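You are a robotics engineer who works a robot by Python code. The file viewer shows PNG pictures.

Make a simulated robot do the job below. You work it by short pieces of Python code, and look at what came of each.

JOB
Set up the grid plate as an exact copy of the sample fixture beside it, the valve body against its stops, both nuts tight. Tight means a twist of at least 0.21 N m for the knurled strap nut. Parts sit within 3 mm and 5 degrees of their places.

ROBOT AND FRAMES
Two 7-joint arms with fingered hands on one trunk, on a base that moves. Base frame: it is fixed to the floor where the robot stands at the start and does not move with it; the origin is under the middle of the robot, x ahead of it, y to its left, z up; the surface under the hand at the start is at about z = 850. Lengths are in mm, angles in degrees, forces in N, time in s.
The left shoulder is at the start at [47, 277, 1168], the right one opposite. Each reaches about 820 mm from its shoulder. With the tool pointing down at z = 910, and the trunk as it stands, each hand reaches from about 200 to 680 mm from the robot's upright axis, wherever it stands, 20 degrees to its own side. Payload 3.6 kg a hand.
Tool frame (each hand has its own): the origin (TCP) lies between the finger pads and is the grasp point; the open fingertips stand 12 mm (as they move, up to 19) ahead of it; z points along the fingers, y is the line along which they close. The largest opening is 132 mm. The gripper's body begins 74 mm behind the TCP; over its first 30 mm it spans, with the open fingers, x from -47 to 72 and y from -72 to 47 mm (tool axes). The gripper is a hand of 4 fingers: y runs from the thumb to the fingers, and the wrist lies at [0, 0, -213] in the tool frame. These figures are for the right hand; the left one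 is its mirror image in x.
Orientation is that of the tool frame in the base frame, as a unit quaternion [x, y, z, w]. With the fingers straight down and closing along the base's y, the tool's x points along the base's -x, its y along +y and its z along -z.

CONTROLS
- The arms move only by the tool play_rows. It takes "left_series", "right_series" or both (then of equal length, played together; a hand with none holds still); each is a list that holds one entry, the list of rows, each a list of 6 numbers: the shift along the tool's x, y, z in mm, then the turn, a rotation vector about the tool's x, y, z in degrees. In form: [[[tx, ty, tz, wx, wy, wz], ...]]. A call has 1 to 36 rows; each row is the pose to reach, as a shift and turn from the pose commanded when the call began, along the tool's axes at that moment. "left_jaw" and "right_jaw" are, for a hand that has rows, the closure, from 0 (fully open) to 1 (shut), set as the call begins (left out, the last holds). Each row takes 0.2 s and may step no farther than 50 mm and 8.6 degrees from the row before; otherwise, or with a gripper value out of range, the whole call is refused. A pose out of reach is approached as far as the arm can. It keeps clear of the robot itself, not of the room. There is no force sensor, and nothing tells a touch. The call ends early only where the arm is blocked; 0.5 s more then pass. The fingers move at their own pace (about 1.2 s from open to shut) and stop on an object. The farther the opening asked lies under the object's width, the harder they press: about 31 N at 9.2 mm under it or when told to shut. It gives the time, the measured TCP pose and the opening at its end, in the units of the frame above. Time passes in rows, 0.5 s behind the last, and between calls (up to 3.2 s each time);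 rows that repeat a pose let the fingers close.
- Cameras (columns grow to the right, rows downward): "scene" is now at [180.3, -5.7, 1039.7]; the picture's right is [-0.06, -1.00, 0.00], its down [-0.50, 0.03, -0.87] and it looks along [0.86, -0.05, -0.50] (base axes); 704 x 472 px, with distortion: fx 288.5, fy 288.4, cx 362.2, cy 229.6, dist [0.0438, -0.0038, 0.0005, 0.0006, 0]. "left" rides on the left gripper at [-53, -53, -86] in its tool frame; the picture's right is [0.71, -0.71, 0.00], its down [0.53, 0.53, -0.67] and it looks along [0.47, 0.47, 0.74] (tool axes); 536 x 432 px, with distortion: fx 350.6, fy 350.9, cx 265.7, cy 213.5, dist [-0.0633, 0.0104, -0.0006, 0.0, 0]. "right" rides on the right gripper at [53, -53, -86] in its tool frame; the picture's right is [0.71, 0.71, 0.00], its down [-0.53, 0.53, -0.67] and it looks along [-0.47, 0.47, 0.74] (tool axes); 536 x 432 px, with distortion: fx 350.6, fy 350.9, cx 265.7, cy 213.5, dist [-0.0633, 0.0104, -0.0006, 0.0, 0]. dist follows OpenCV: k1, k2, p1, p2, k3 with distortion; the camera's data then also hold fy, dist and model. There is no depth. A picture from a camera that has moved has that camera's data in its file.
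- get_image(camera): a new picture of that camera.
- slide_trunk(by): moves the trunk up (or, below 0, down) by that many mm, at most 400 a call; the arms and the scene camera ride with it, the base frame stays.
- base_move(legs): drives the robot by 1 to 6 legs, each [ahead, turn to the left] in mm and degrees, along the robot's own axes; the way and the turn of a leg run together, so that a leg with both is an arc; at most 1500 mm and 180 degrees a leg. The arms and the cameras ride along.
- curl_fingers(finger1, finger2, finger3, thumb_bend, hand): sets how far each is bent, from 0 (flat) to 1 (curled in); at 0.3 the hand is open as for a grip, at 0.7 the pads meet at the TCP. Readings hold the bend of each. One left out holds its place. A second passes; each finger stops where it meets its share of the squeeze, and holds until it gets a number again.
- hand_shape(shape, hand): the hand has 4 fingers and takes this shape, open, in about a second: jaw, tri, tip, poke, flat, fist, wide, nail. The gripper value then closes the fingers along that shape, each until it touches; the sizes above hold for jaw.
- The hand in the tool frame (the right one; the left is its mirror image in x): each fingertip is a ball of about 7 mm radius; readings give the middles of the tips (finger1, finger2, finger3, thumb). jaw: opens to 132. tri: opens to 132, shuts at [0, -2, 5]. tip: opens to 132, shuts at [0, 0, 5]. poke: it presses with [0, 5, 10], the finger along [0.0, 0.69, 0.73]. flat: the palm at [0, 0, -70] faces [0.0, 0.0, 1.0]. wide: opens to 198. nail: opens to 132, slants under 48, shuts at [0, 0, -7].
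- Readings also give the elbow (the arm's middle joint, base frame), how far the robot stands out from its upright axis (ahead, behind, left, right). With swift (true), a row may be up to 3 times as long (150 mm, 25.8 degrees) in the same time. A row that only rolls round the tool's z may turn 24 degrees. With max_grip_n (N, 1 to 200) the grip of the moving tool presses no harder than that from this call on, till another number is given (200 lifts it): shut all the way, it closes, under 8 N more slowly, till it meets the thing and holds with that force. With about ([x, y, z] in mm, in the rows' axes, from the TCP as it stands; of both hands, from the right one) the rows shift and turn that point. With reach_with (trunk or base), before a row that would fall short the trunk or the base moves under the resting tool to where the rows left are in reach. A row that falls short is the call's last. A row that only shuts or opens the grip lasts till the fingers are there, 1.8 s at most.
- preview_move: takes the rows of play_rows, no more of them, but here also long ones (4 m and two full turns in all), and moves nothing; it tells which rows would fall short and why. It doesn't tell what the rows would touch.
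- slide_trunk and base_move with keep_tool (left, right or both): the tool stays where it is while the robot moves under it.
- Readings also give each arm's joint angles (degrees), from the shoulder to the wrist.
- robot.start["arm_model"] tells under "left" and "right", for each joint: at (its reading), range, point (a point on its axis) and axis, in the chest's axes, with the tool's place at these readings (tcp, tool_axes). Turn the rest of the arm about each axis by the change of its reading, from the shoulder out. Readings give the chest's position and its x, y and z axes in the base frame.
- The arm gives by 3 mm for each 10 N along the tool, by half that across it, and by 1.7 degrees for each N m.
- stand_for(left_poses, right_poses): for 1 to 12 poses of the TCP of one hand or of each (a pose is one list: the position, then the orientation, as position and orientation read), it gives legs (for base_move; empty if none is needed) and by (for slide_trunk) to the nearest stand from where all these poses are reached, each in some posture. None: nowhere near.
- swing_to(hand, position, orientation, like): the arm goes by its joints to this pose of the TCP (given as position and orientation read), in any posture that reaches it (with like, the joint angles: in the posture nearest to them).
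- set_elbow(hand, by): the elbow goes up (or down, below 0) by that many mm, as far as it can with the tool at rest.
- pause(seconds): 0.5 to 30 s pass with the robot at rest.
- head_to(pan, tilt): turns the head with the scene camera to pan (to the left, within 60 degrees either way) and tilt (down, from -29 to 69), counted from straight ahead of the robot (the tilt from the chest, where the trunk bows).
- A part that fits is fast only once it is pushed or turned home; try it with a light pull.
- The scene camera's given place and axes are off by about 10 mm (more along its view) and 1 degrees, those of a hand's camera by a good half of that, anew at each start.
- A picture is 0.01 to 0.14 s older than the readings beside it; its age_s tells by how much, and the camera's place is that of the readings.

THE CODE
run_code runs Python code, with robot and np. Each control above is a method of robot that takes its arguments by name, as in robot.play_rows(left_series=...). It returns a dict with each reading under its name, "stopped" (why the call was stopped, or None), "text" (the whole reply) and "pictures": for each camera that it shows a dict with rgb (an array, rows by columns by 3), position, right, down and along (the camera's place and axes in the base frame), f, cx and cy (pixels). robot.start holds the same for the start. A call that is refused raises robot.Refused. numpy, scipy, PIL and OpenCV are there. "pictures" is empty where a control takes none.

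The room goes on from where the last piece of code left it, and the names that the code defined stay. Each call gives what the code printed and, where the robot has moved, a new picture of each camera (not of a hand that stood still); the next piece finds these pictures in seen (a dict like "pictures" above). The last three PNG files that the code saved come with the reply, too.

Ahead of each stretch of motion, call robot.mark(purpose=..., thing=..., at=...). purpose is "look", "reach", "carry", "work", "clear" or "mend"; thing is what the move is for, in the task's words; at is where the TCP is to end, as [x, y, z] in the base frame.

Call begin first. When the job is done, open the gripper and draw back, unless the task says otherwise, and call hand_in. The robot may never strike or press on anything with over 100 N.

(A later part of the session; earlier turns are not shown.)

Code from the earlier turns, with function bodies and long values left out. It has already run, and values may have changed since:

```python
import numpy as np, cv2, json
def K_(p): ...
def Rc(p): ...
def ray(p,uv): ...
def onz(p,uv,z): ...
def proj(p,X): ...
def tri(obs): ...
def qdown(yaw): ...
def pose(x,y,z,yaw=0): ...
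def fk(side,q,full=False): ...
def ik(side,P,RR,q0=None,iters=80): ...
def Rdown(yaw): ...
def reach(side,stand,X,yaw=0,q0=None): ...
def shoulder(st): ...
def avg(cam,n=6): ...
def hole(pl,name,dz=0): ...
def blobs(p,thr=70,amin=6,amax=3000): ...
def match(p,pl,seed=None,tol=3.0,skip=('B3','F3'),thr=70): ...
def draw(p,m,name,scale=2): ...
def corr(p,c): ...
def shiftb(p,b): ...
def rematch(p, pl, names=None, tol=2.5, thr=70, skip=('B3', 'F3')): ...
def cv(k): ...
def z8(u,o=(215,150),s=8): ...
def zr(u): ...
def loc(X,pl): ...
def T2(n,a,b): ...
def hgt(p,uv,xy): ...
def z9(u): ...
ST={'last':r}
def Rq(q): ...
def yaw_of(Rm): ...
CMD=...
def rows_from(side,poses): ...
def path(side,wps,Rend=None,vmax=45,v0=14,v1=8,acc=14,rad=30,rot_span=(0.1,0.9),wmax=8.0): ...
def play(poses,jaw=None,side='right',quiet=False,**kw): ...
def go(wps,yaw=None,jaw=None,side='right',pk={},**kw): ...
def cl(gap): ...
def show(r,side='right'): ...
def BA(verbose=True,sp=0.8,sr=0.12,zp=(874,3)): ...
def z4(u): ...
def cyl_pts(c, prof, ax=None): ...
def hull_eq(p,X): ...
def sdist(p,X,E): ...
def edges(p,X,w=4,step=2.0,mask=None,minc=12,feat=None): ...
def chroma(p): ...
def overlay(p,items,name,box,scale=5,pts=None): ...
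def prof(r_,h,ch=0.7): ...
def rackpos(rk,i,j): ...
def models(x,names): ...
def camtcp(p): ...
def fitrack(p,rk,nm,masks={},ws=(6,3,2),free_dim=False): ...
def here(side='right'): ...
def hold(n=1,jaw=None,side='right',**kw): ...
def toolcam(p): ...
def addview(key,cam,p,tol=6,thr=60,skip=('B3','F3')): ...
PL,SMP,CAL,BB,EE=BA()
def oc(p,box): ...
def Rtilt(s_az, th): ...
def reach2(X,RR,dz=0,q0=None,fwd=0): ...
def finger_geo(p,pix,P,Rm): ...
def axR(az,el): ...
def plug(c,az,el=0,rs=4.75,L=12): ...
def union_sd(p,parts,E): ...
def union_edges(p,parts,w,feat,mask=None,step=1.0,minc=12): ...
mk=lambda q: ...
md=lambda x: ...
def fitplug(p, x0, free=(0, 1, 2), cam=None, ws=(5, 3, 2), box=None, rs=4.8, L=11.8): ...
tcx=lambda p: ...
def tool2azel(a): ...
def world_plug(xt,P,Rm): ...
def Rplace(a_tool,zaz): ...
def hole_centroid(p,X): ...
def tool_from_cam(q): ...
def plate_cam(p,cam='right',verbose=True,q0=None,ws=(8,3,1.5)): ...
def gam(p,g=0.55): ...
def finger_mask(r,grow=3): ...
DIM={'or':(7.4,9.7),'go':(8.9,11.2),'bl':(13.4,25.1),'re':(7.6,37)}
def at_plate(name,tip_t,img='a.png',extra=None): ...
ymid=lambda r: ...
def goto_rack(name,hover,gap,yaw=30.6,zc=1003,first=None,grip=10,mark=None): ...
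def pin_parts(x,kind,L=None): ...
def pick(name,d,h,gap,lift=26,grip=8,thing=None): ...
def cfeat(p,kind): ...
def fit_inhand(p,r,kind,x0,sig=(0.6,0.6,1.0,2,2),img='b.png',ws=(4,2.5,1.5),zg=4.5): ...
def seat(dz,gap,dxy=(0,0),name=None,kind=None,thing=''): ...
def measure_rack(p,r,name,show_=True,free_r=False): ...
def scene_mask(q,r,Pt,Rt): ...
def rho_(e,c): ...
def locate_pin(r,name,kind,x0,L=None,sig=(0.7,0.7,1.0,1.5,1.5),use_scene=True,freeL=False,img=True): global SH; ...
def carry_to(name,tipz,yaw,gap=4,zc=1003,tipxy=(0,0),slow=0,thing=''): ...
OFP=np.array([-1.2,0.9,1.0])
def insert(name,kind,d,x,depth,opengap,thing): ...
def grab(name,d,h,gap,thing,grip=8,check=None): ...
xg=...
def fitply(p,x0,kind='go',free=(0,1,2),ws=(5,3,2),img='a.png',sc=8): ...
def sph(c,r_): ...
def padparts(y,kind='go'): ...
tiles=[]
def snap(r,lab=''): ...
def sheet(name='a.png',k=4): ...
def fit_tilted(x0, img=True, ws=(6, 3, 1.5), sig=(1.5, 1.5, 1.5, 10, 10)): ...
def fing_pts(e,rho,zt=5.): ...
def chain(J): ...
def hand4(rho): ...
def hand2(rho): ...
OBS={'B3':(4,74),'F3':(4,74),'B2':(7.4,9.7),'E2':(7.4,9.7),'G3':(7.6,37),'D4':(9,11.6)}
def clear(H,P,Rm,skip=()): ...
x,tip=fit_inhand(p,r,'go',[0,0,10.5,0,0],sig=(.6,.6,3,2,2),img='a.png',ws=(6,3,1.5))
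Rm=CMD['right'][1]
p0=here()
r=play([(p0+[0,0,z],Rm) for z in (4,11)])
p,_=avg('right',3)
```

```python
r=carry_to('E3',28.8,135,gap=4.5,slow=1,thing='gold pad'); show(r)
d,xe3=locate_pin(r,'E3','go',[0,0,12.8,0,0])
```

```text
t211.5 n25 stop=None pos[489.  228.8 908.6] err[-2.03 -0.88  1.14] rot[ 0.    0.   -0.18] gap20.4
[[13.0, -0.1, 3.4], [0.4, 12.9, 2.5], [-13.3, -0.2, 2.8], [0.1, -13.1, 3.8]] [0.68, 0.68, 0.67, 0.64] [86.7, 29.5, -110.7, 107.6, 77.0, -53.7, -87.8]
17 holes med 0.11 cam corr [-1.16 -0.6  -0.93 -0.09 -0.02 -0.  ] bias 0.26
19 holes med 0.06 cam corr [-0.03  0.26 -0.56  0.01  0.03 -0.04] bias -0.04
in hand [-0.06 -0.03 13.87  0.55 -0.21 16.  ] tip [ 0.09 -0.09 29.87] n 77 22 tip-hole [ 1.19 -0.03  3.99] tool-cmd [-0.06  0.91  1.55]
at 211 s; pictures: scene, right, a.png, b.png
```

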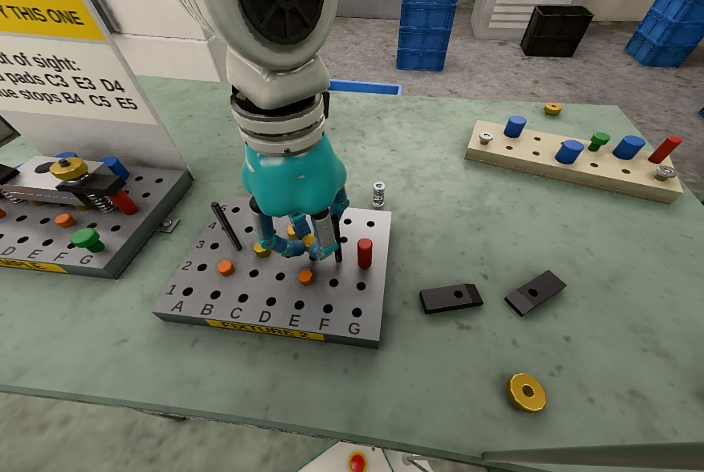

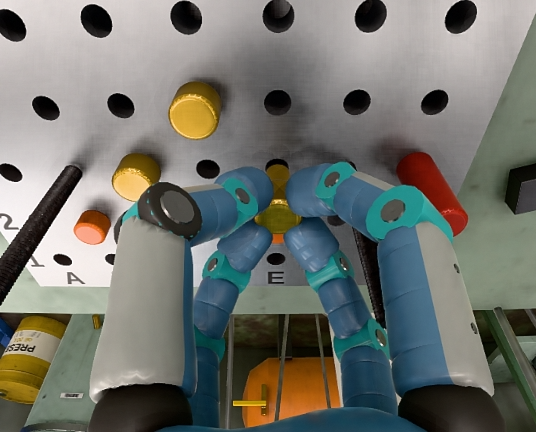

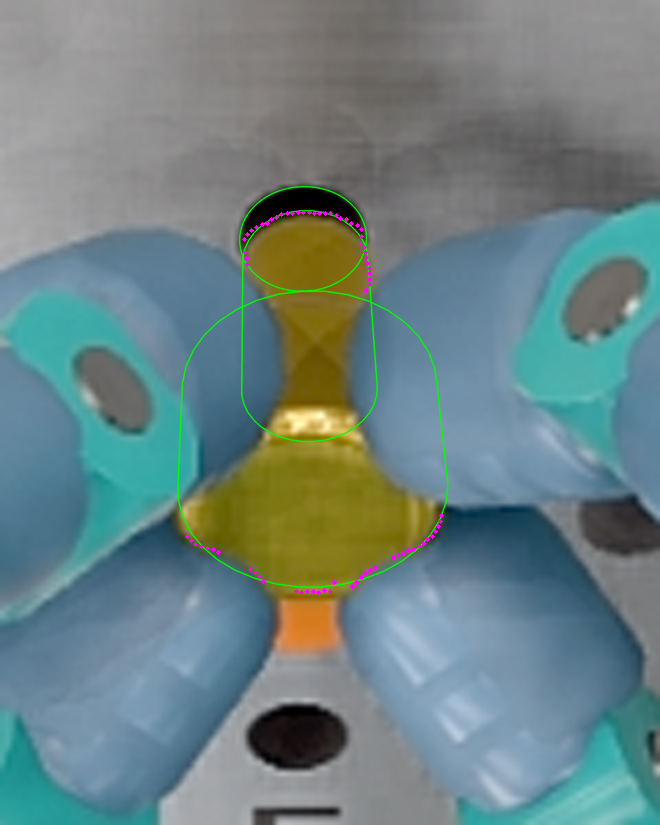

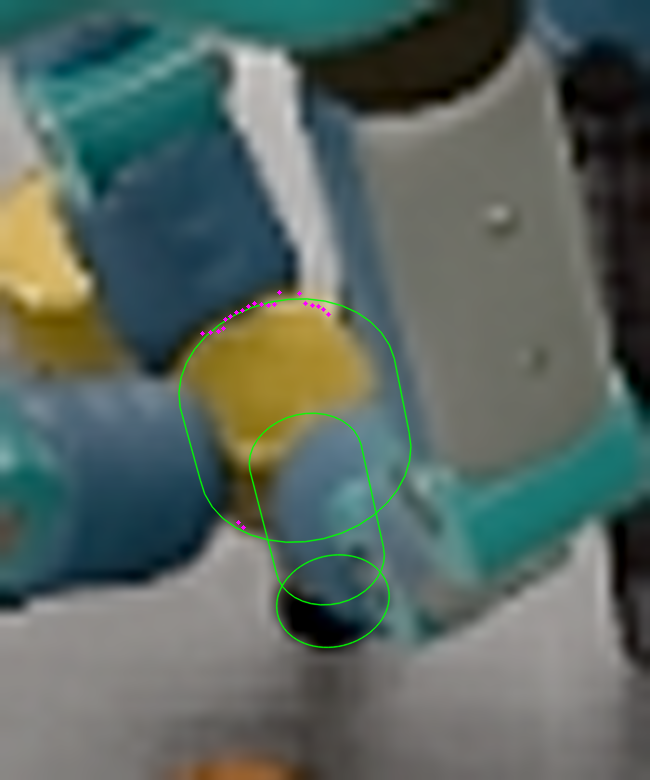

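```python
xe3[2]=13.0
r=insert('E3','go',np.array([1.4,0.0,4.6]),xe3,13.5,25,'gold pad')
if r is not None: OBS['E3']=(9,11.6); show(r)
```

```text
t213.0 n5 stop=None pos[489.6 230.  899.9] err[-0.03  0.32  1.24] rot[-0.11  0.04 -0.18] gap20.4
in hand [-0.79  1.26 14.85 -4.8   5.95] tip [-2.12  2.92 30.7 ] n 67 med 0.42
after entering: nominal tip-hole [ 0.29  0.5  -3.93]
top shift px -1.57
t214.1 n3 stop=None pos[489.6 229.  890.9] err[ 0.12 -0.03  1.81] rot[ 0.    0.   -0.18] gap20.4
t214.8 n1 stop=None pos[489.4 228.6 891. ] err[-0.08 -0.43  1.91] rot[ 0.    0.   -0.18] gap23.8
15 holes med 0.12 cam corr [-0.72 -0.37 -1.61  0.11  0.06  0.05] bias 0.32
[[14.7, -1.0, 3.7], [0.2, 14.4, 4.3], [-15.4, 0.1, 3.5], [0.2, -16.5, 4.6]] [0.66, 0.66, 0.66, 0.63] [84.5, 28.1, -111.6, 105.5, 75.0, -52.9, -87.4]
at 215 s; pictures: scene, right, b.png
```

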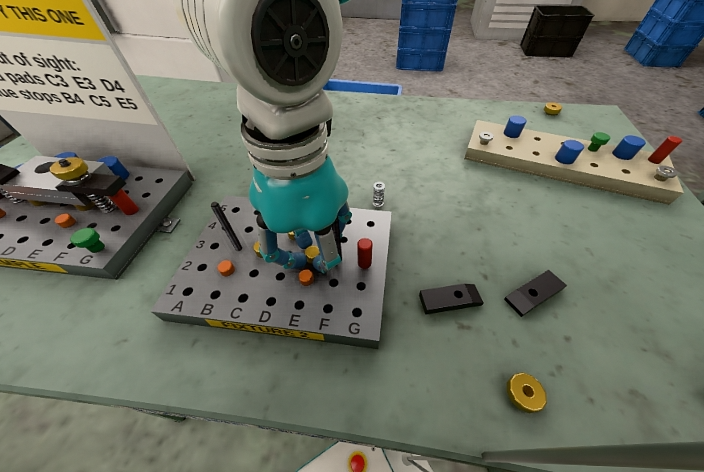

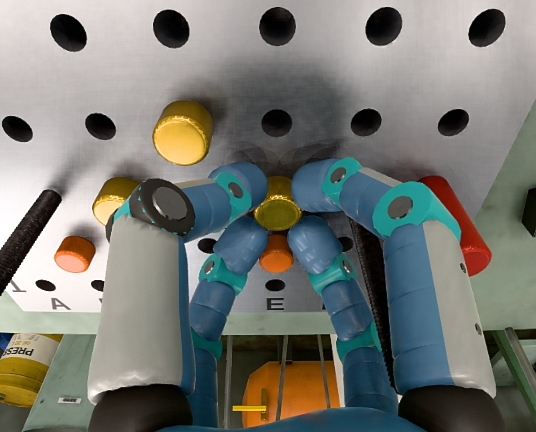

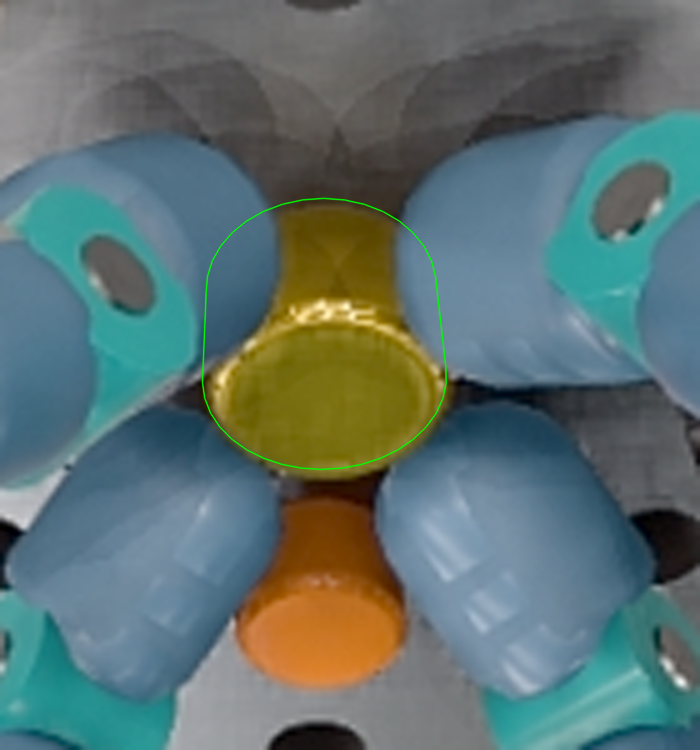

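```python
pp,_=avg('right',2); q,m=plate_cam(pp)
overlay(gam(q,.7),[cyl_pts(hole(PL,'E3'),prof(*DIM['go'],1.0))[::2]],'b.png',(232,155,332,255),5)
def leave_to_rack(name,hover,gap,thing,prev,yaw=30.6,zup=965):
    # straight up past the studs with the fingers as they are, then on to the rack while they open
    p=here(); robot.mark(purpose="clear", thing=prev, at=[p[0],p[1],zup])
    r=play(path('right',[[p[0],p[1],zup]],None,v0=8,v1=25,acc=12),quiet=True)
    r=goto_rack(name,hover,gap,yaw=yaw,first=[[p[0],p[1],1000]],grip=20,mark=thing)
    pa,_=avg('right',2); d,rk=measure_rack(pa,r,name); return r,d
def goto_rack2(name,hover,gap,thing,yaw=30.6,zc=1003,grip=20):
    return goto_rack(name,hover,gap,yaw=yaw,zc=zc,grip=grip,mark=thing)
print(clear(hand4(19.5),here()+OFP,CMD['right'][1],skip=['E3']),clear(hand4(26),here()+OFP+[0,0,20],CMD['right'][1],skip=['E3']))
```

```text
15 holes med 0.12 cam corr [-0.72 -0.37 -1.61  0.11  0.06  0.05] bias 0.31
{'plate': 1.6, 'D4': 2.3, 'E2': 4.3} {'F3': 7.4, 'D4': 12.1, 'E2': 16.0}
at 215 s; pictures: b.png
```

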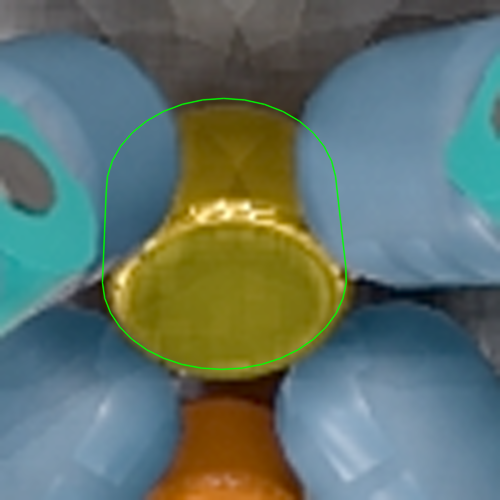

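```python
def leave(prev,gap,zup=975,first=(0.5,3,9)):
    p=here(); Rm=CMD['right'][1]; robot.mark(purpose="clear", thing=prev, at=[p[0],p[1],zup])
    zs=list(first); v=zs[-1]-zs[-2]
    while p[2]+zs[-1]<zup-1:
        v=min(v+11,38); zs.append(min(zs[-1]+v,zup-p[2]))
    return play([(p+[0,0,z],Rm) for z in zs],cl(gap),quiet=True)
r=leave('gold pad',31); show(r)
pp,_=avg('right',2); q,m=plate_cam(pp)
overlay(gam(q,.7),[cyl_pts(hole(PL,n),prof(*DIM['go'],1.0))[::2] for n in ('E3','D4','C3')],'b.png',(170,60,330,160),6)
r=goto_rack('blue1',60,40,first=[[here()[0]+8,here()[1]-8,1003]],grip=20,mark='blue stop'); show(r)
pa,_=avg('right',2); d,rk=measure_rack(pa,r,'blue1')
```

```text
[[22.0, 0.2, 4.2], [-0.5, 22.8, 5.5], [-21.6, -0.1, 4.9], [0.2, -21.4, 4.9]] [0.61, 0.61, 0.61, 0.6] [94.1, 34.2, -106.8, 114.6, 84.2, -57.2, -88.2]
14 holes med 0.07 cam corr [-1.32 -1.28 -0.93  0.06 -0.01  0.02] bias 0.1
t222.1 n21 stop=None pos[789.9 -44.3 933.1] err[-2.04 -0.96  0.6 ] rot[-0.09  0.33 -0.22] gap41.7
[[26.2, -0.1, 4.6], [0.5, 26.7, 5.1], [-27.3, 0.1, 5.3], [0.5, -27.4, 4.6]] [0.58, 0.58, 0.58, 0.57] [78.3, 78.8, -116.3, 91.6, 102.2, -45.8, -61.6]
rack [738.56 -70.67 873.12 -14.44   5.52] med 0.31 {'blue1': 93, 'or1': 85, 'red1': 86, 'gold1': 37} own [0.5  0.48] rel [  1.22   0.   -58.62] cam-cmd [-1.51  0.9  -0.77]
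at 222 s; pictures: scene, right, b.png, a.png
```

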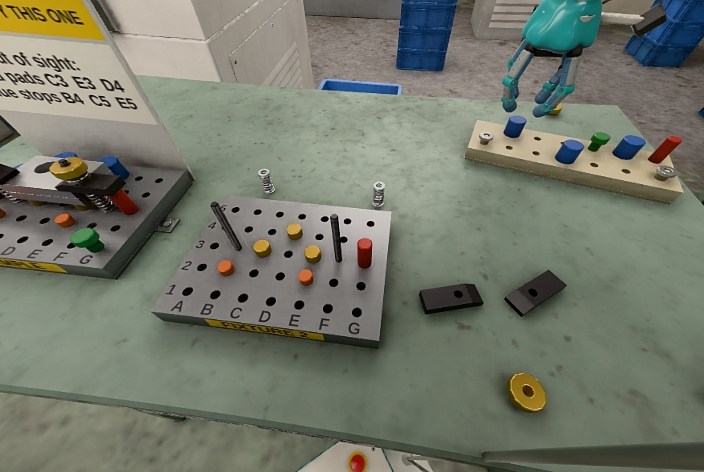

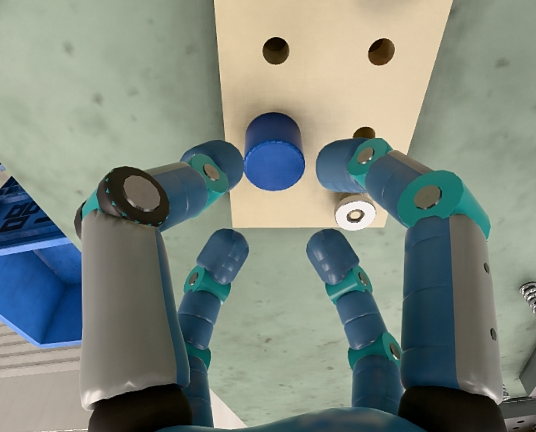

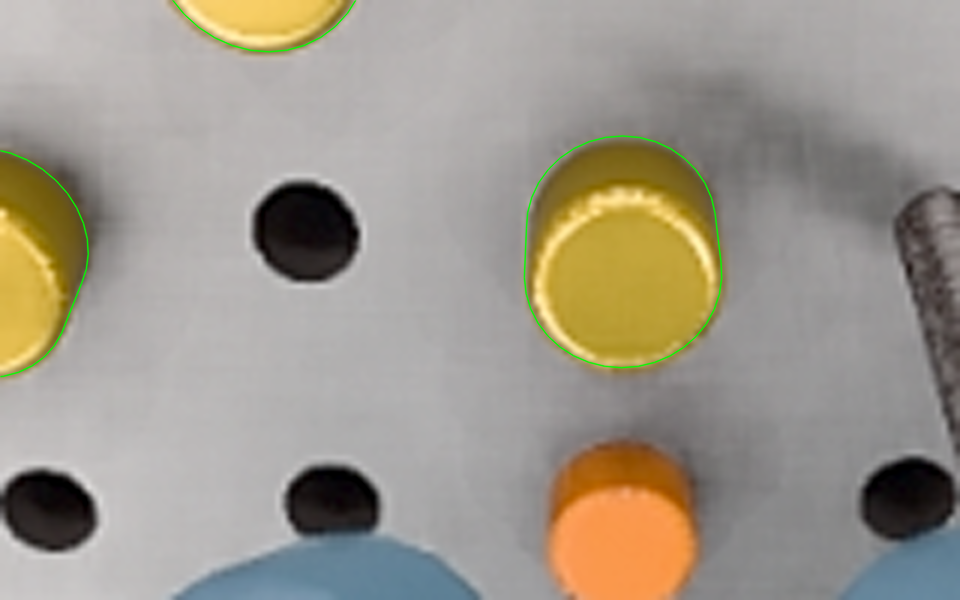

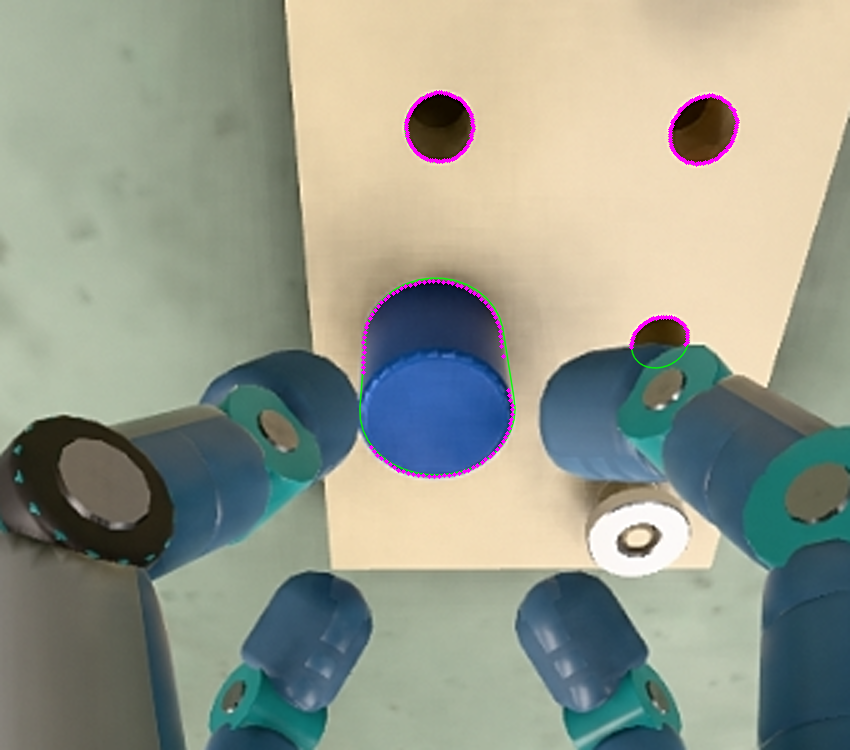

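```python
r=grab('blue1',d,20.5,17,'blue stop',grip=20,check=23)
if r is not None:
    p,_=avg('right',3); xb,tip=fit_inhand(p,r,'bl',[0,0,20,0,0],sig=(.6,.6,3,2,2),img='b.png',ws=(6,3,1.5))
    for yaw in (135,45):
        Rf=Rdown(yaw); P=hole(PL,'B4',22); print(yaw,clear(hand4(18),P,Rf),clear(hand4(26),P,Rf),reach2(P,Rf))
```

```text
t223.8 n4 stop=None pos[790.9 -43.6 895.1] err[-2.25 -0.27  0.72] rot[-0.06  0.22 -0.22] gap41.7
rack [738.41 -71.17 873.35 -14.33   5.52] med 0.41 {'blue1': 96, 'or1': 103, 'red1': 104, 'gold1': 0} own [0.31 0.45] rel [ -0.31   0.1  -20.79] cam-cmd [-1.59  0.38 -0.24]
t224.8 n1 stop=None pos[790.8 -44.  894.8] err[-2.35 -0.67  0.42] rot[-0.06  0.22 -0.22] gap27.4
[[17.0, 0.0, 4.6], [0.1, 17.4, 3.0], [-17.4, 0.0, 2.9], [0.1, -16.7, 4.4]] [0.64, 0.65, 0.65, 0.62] [73.0, 74.7, -115.4, 87.0, 102.1, -42.1, -62.3]
in hand [ 0.34  0.46 18.65  2.56  1.55] tip [ 1.06  0.89 34.63] n 123 med 0.35
135 {'C3': 6.8, 'B3': 8.1, 'plate': 8.7} {'C3': 0.9, 'plate': 8.7, 'B3': 9.1} (array([  86.24,   17.58, -108.94,   80.2 ,   92.72,  -53.74, -107.95]), np.float64(0.002028092893774964))
45 {'C3': 6.8, 'B3': 8.1, 'plate': 8.7} {'C3': 0.9, 'plate': 8.7, 'B3': 9.1} (array([  84.78,   18.06, -106.87,   80.2 ,   90.81,  -55.5 ,  -17.88]), np.float64(0.011304101150640063))
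at 225 s; pictures: scene, right, b.png
```

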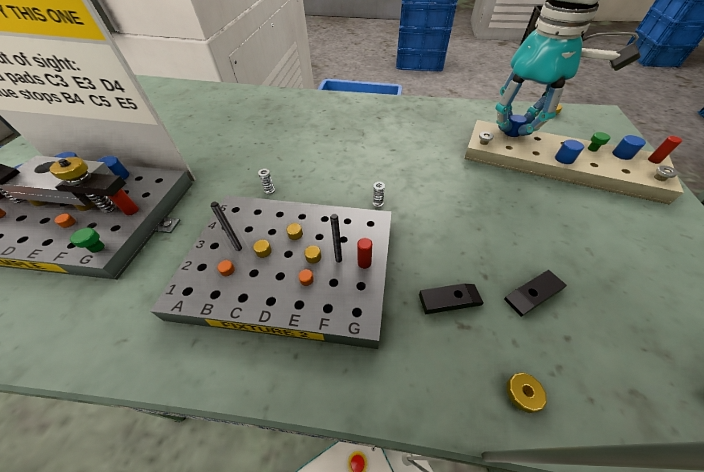

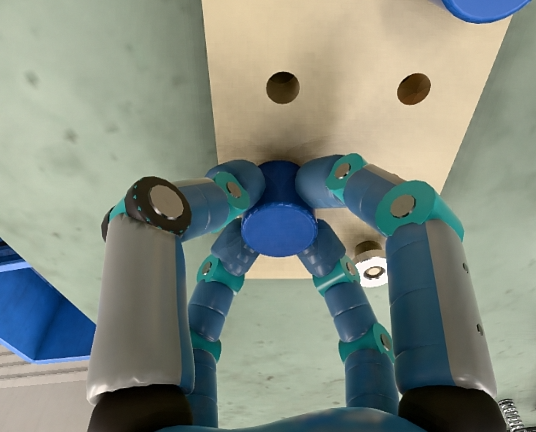

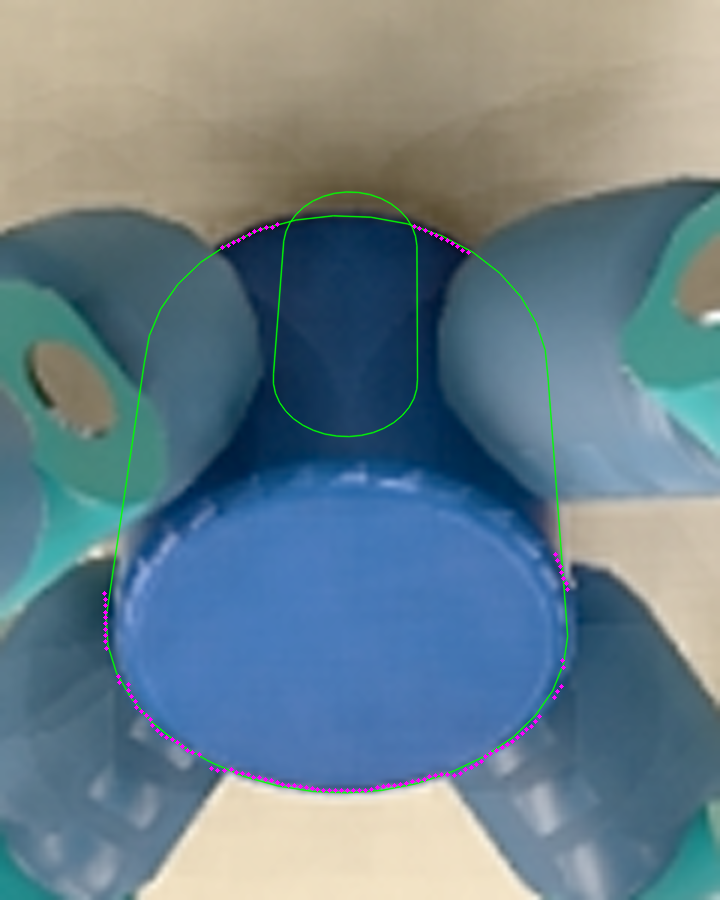

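```python
r=carry_to('B4',35.3,135,gap=5,zc=1008,thing='blue stop'); show(r)
d,xb4=locate_pin(r,'B4','bl',[0,0,19.2,0,0],sig=(.5,.5,1,1.2,1.2))
```

```text
t229.9 n23 stop=None pos[518.2 320.5 915.8] err[-1.5   0.38  1.34] rot[-0.02  0.26 -0.18] gap26.8
[[17.0, 0.0, 4.6], [0.3, 17.0, 4.3], [-17.4, 0.0, 2.9], [0.1, -16.7, 4.4]] [0.65, 0.65, 0.65, 0.62] [86.7, 19.7, -106.4, 83.4, 91.5, -56.1, -106.6]
12 holes med 0.09 cam corr [-1.61 -1.45 -0.87  0.03  0.11  0.03] bias 0.18
24 holes med 0.06 cam corr [ 0.07  0.36 -0.41  0.02  0.02 -0.03] bias -0.05
in hand [ 0.18 -0.26 18.62  2.14 -1.38 15.99] tip [ 0.78 -0.64 34.6 ] n 150 44 tip-hole [1.14 0.77 6.08] tool-cmd [-0.85  1.8   1.39]
at 230 s; pictures: scene, right, a.png, b.png
```

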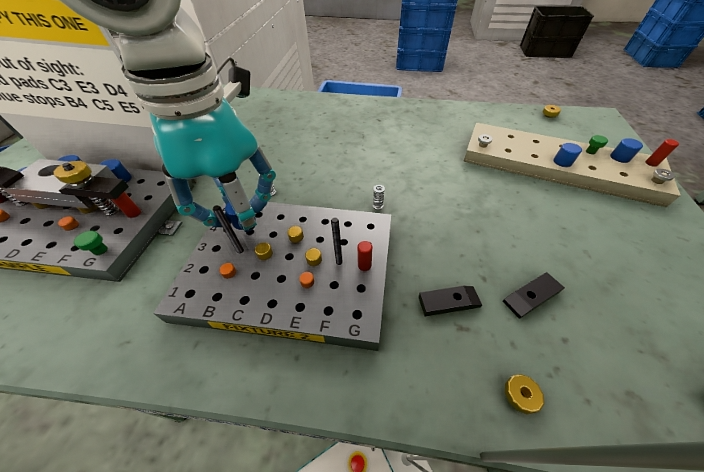

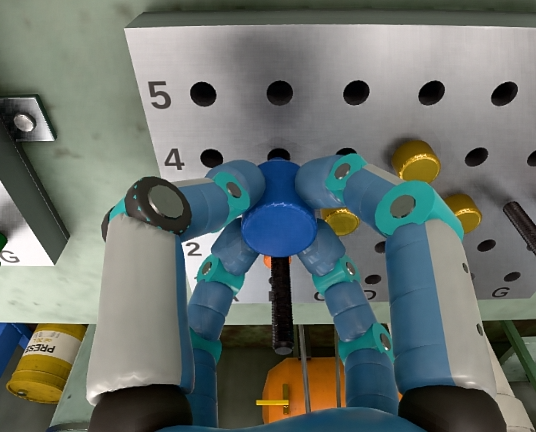

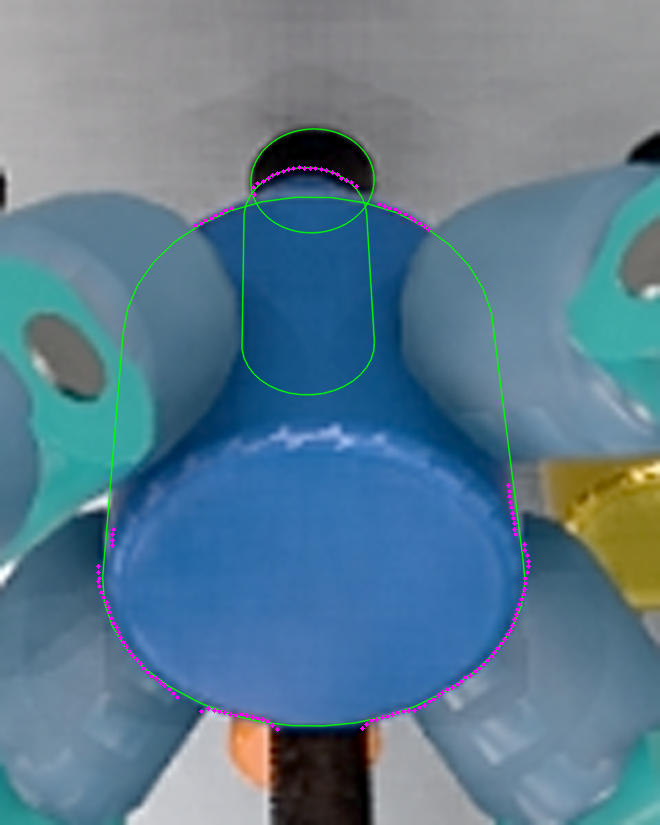

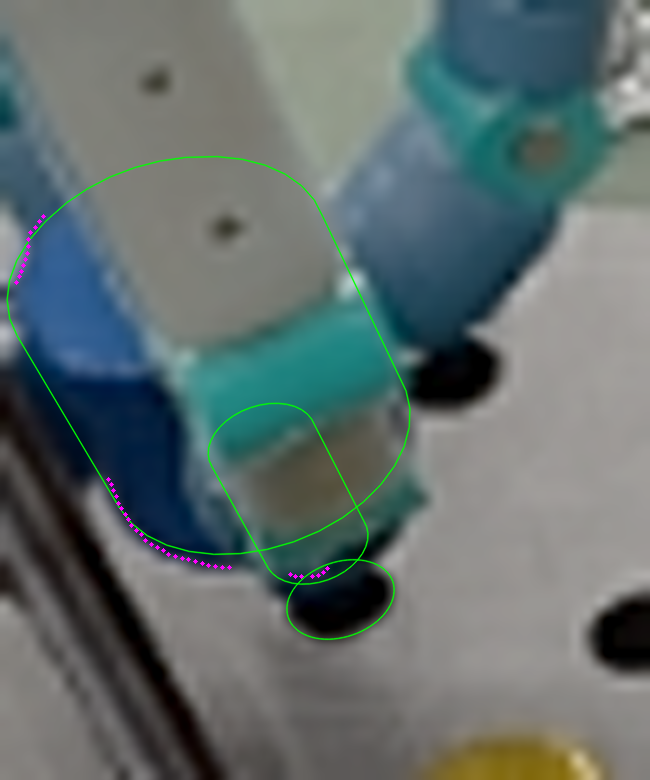

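```python
d,xb4=locate_pin(r,'B4','bl',[0,0,19.2,0,0],sig=(.5,.5,1,1.0,1.0),freeL=True,img=False)
DIM0=dict(DIM); DIM['bl']=(13.2,26.0)
d2,xb4b=locate_pin(r,'B4','bl',[0,0,19.6,0,0],sig=(.5,.5,1,1.0,1.0),freeL=True)
DIM.update(DIM0)
```

```text
12 holes med 0.09 cam corr [-1.61 -1.45 -0.87  0.03  0.11  0.03] bias 0.18
24 holes med 0.06 cam corr [ 0.07  0.36 -0.42  0.02  0.02 -0.03] bias -0.05
in hand [-0.17  0.25 18.64  0.47  0.8  18.03] tip [-0.03  0.5  36.67] n 157 53 tip-hole [-0.26  0.54  4.03] tool-cmd [-0.85  1.8   1.39]
12 holes med 0.09 cam corr [-1.6  -1.45 -0.87  0.03  0.11  0.03] bias 0.18
24 holes med 0.06 cam corr [ 0.07  0.36 -0.41  0.02  0.02 -0.03] bias -0.05
in hand [-0.21  0.26 19.32  0.52  0.45 17.19] tip [-0.06  0.39 36.5 ] n 160 49 tip-hole [-0.2   0.64  4.2 ] tool-cmd [-0.85  1.8   1.39]
at 230 s; pictures: a.png, b.png
```

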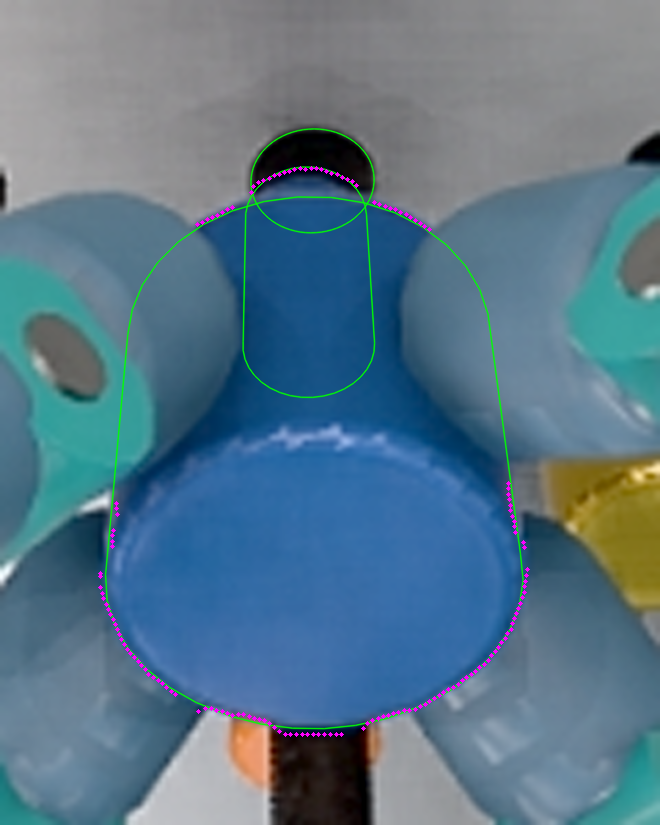

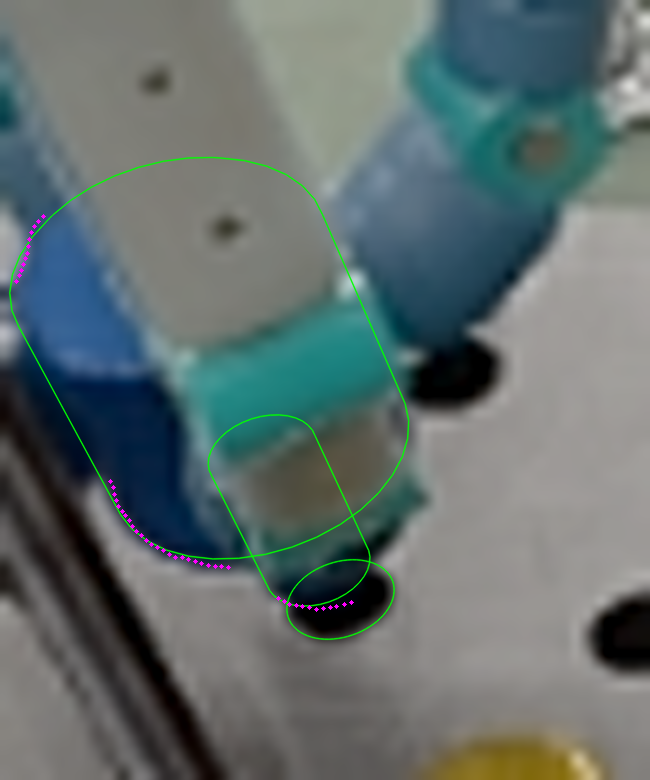

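```python
r=insert('B4','bl',d,xb4,16.3,35,'blue stop')
if r is not None: OBS['B4']=(13.4,25.1); show(r)
```

```text
t231.3 n5 stop=None pos[517.9 319.7 907.1] err[-2.06  0.12  0.87] rot[ 0.09  0.21 -0.18] gap26.2
in hand [ 0.38 -0.44 18.17  0.57  0.96] tip [ 0.54 -0.17 34.17] n 135 med 0.22
after entering: nominal tip-hole [ 0.16 -0.55 -4.82]
top shift px -0.62
t232.6 n4 stop=None pos[519.  321.2 896.4] err[-0.45  1.59  1.66] rot[-0.02  0.26 -0.18] gap26.3
t233.9 n1 stop=None pos[519.3 321.6 896. ] err[-0.15  1.99  1.26] rot[ 0.09  0.21 -0.18] gap35.1
12 holes med 0.14 cam corr [-2.23 -0.07 -0.07 -0.06 -0.01  0.09] bias 0.18
[[22.6, -0.2, 4.5], [0.1, 23.5, 4.9], [-24.2, 0.1, 5.0], [-0.3, -24.0, 4.4]] [0.6, 0.6, 0.6, 0.59] [84.3, 18.3, -107.0, 80.7, 90.2, -55.1, -107.3]
at 234 s; pictures: scene, right, b.png
```

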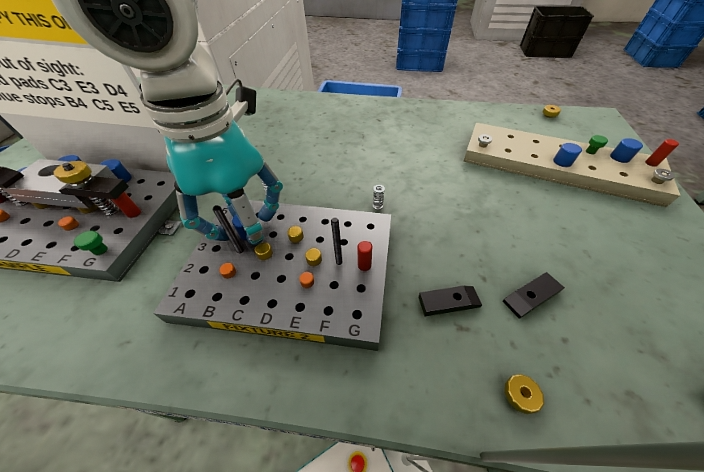

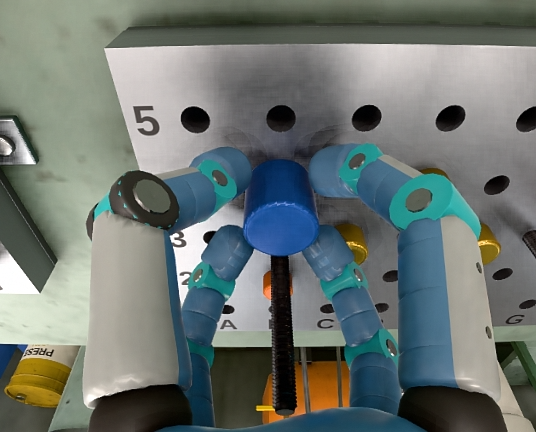

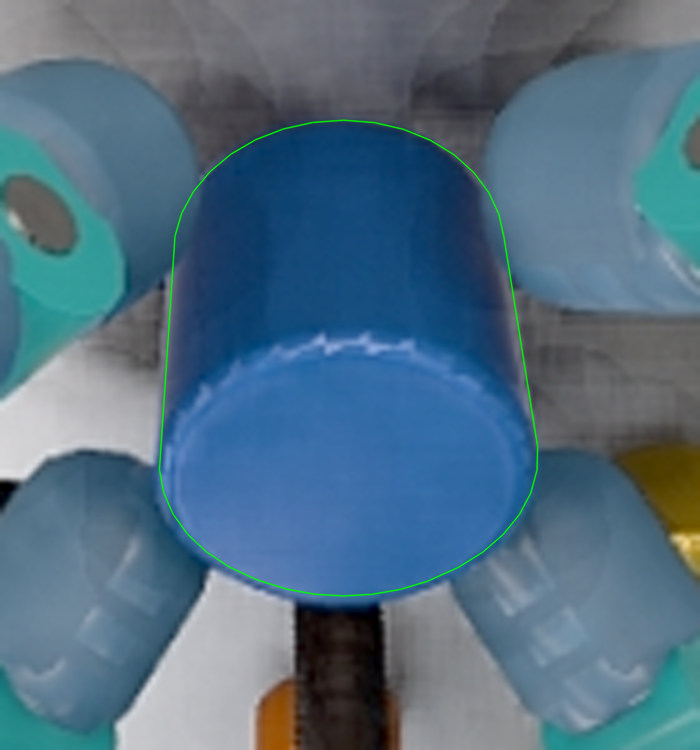

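```python
DIM['bl']=(13.2,26.0); OBS['B4']=(13.2,26)
r=goto_rack('blue2',60,38,zc=1008,grip=20,mark='blue stop'); show(r)
pa,_=avg('right',2); d,rk=measure_rack(pa,r,'blue2')
r=grab('blue2',d,21.5,17,'blue stop',grip=20,check=24)
for yaw in (90,):
    Rf=Rdown(yaw); P=hole(PL,'C5',21); print(yaw,clear(hand4(18),P,Rf),clear(hand4(25),P,Rf),reach2(P,Rf))
```

```text
t238.8 n22 stop=None pos[ 727.7 -108.   933.9] err[-1.55  1.72  1.4 ] rot[ 0.22  0.06 -0.11] gap38.3
[[26.6, 0.3, 5.1], [0.1, 25.2, 5.0], [-26.7, 0.1, 4.5], [-0.5, -25.9, 5.2]] [0.59, 0.59, 0.59, 0.58] [77.2, 91.5, -121.2, 108.1, 89.2, -40.3, -54.2]
rack [736.89 -70.97 872.91 -14.31   5.52] med 0.09 {'blue2': 98, 'or1': 53, 'red1': 0, 'gold1': 46, 'gold2': 85, 'gold3': 67, 'blue1': 27} own [-0.05 -0.05] rel [  0.33  -0.04 -60.72] cam-cmd [-2.63 -0.02  1.13]
t240.1 n5 stop=None pos[ 728.3 -109.7  893.8] err[-1.28  0.06  0.52] rot[ 0.22  0.06 -0.11] gap38.3
rack [737.19 -71.38 874.21 -14.47   5.52] med 0.1 {'blue2': 86, 'or1': 20, 'red1': 15, 'gold1': 50, 'gold2': 105, 'gold3': 0, 'blue1': 0} own [0.   0.02] rel [  0.28  -0.58 -20.18] cam-cmd [-2.67  0.25  1.12]
t241.4 n1 stop=None pos[ 728.2 -109.8  893.9] err[-1.38 -0.04  0.62] rot[ 0.22  0.06 -0.11] gap30.4
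[[16.5, -0.6, 2.9], [0.1, 16.0, 3.4], [-17.2, -0.4, 3.4], [-0.4, -18.1, 3.1]] [0.65, 0.66, 0.65, 0.61] [73.4, 85.6, -123.5, 103.4, 88.1, -34.1, -52.2]
90 {'B4': 7.4, 'plate': 7.7, 'D4': 14.9} {'B4': 7.3, 'plate': 7.7, 'D4': 13.2} (array([  84.99,   23.93, -109.94,   84.74,   90.43,  -52.28,  -64.3 ]), np.float64(0.09351573190293216))
at 241 s; pictures: scene, right, a.png
```

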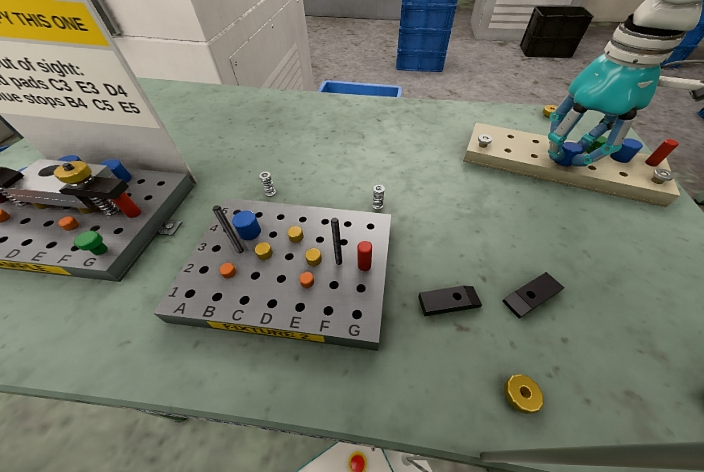

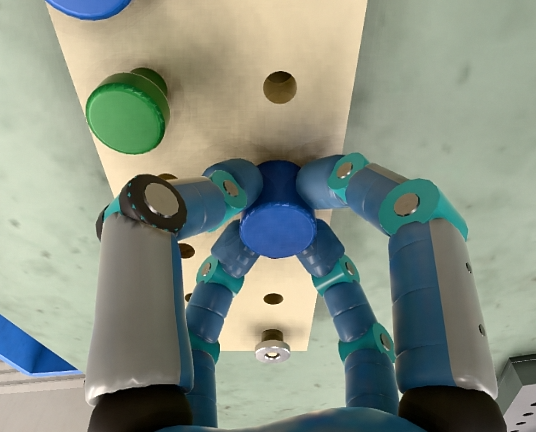

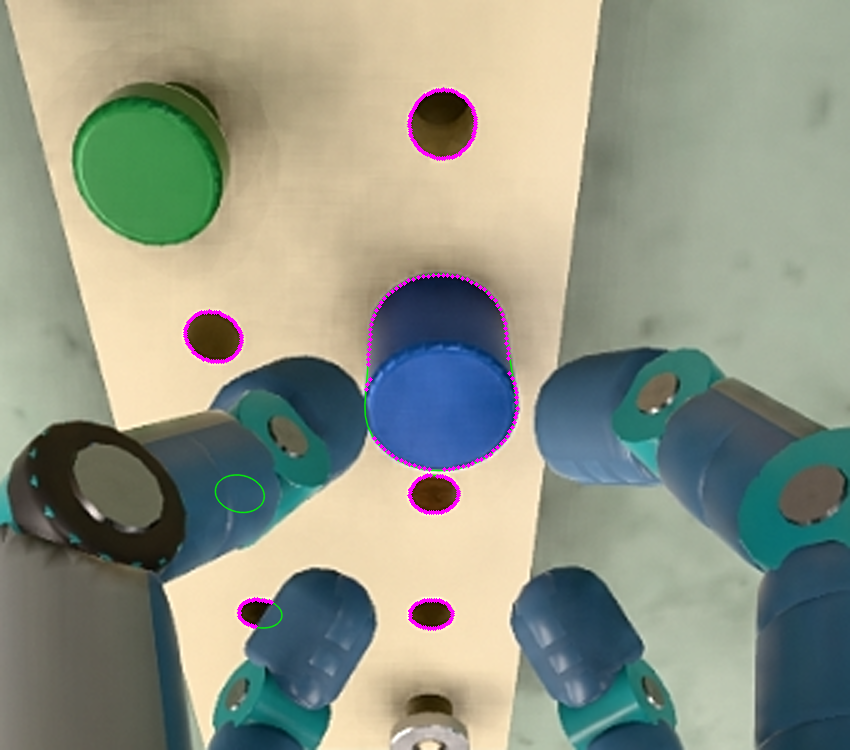

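```python
r=carry_to('C5',36.0,0,gap=4.5,zc=1008,thing='blue stop'); show(r)
d,xc5=locate_pin(r,'C5','bl',[0,0,18.8,0,0],L=17.3,sig=(.5,.5,1,1.0,1.0))
```

```text
t245.5 n18 stop=None pos[548.7 291.5 914.1] err[-1.44  0.94 -0.56] rot[ 0.    0.23 -0.11] gap30.0
[[15.5, 0.2, 3.7], [0.1, 16.0, 3.4], [-18.2, 0.3, 3.8], [-0.4, -18.1, 3.1]] [0.66, 0.65, 0.64, 0.61] [85.4, 26.0, -107.4, 87.3, 89.8, -54.7, 26.4]
7 holes med 0.08 cam corr [ 0.21  0.29  0.43  0.02 -0.09 -0.03] bias 0.23
24 holes med 0.07 cam corr [ 0.38 -0.22 -0.46 -0.06 -0.03 -0.04] bias -0.04
in hand [-0.61 -0.74 18.5   1.12  0.47 17.3 ] tip [-0.27 -0.59 35.79] n 153 86 tip-hole [-0.52  0.59  3.76] tool-cmd [-1.89  2.02  0.05]
at 245 s; pictures: scene, right, a.png, b.png
```

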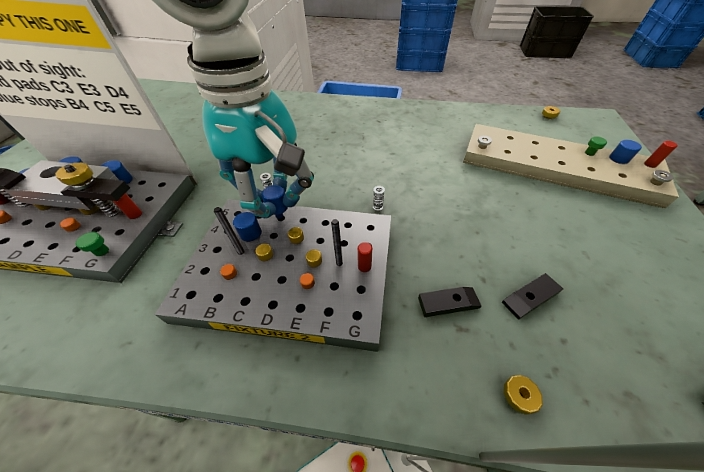

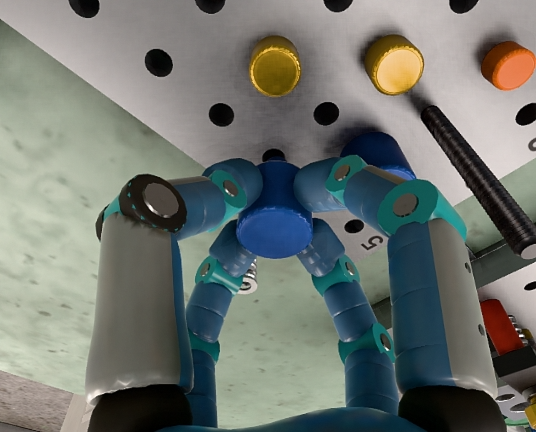

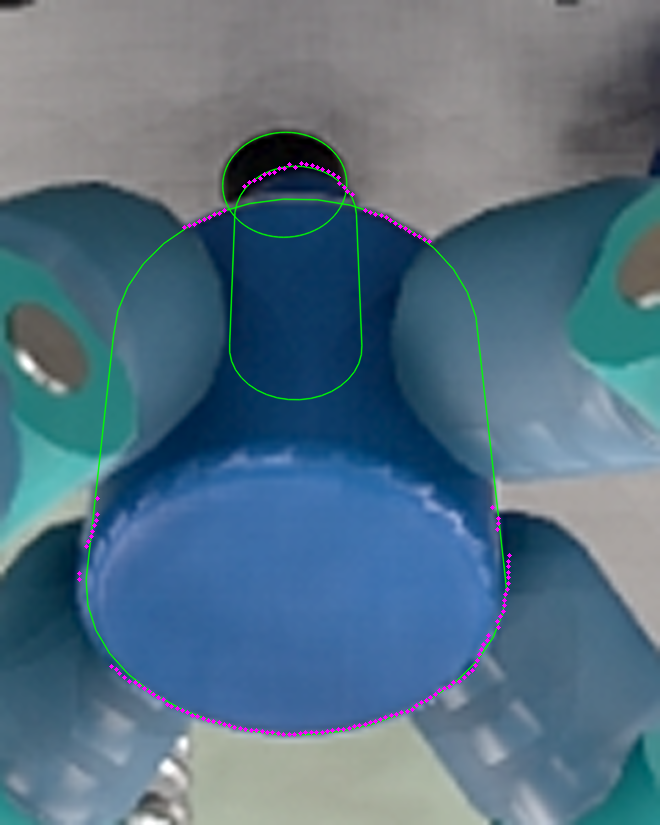

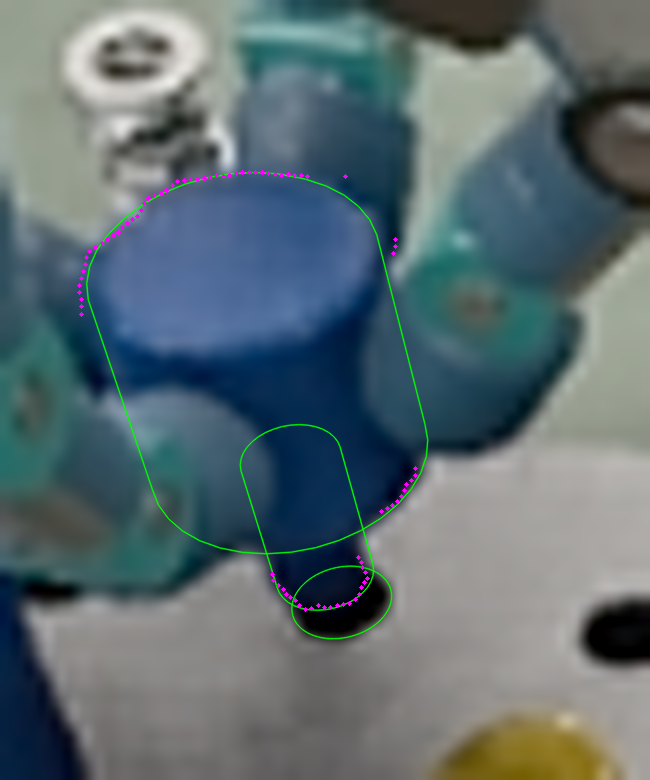

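```python
r=insert('C5','bl',d,xc5,15.0,38,'blue stop')
if r is not None: OBS['C5']=(13.2,26); show(r)
```

```text
t247.0 n5 stop=None pos[549.4 291.1 908.5] err[-1.26  1.13  1.8 ] rot[ 0.11  0.23 -0.11] gap30.0
in hand [-0.61 -0.47 18.53  1.75  1.79] tip [-0.12  0.03 34.51] n 138 med 0.19
after entering: nominal tip-hole [ 0.25 -0.41 -3.01]
top shift px 0.1
t249.0 n4 stop=None pos[547.9 289.8 896.6] err[-1.81 -0.93  1.9 ] rot[ 0.11  0.23 -0.11] gap30.2
t250.2 n1 stop=None pos[548.  289.8 895.4] err[-1.71 -0.93  0.7 ] rot[ 0.11  0.23 -0.11] gap35.4
8 holes med 0.1 cam corr [ 0.15 -1.42 -0.03 -0.    0.01  0.01] bias 0.36
[[19.8, -0.3, 3.1], [0.1, 20.0, 4.4], [-21.7, -0.1, 4.0], [-0.1, -20.2, 4.8]] [0.63, 0.63, 0.61, 0.6] [83.2, 24.6, -108.1, 85.3, 88.2, -53.6, 26.4]
at 250 s; pictures: scene, right, b.png
```

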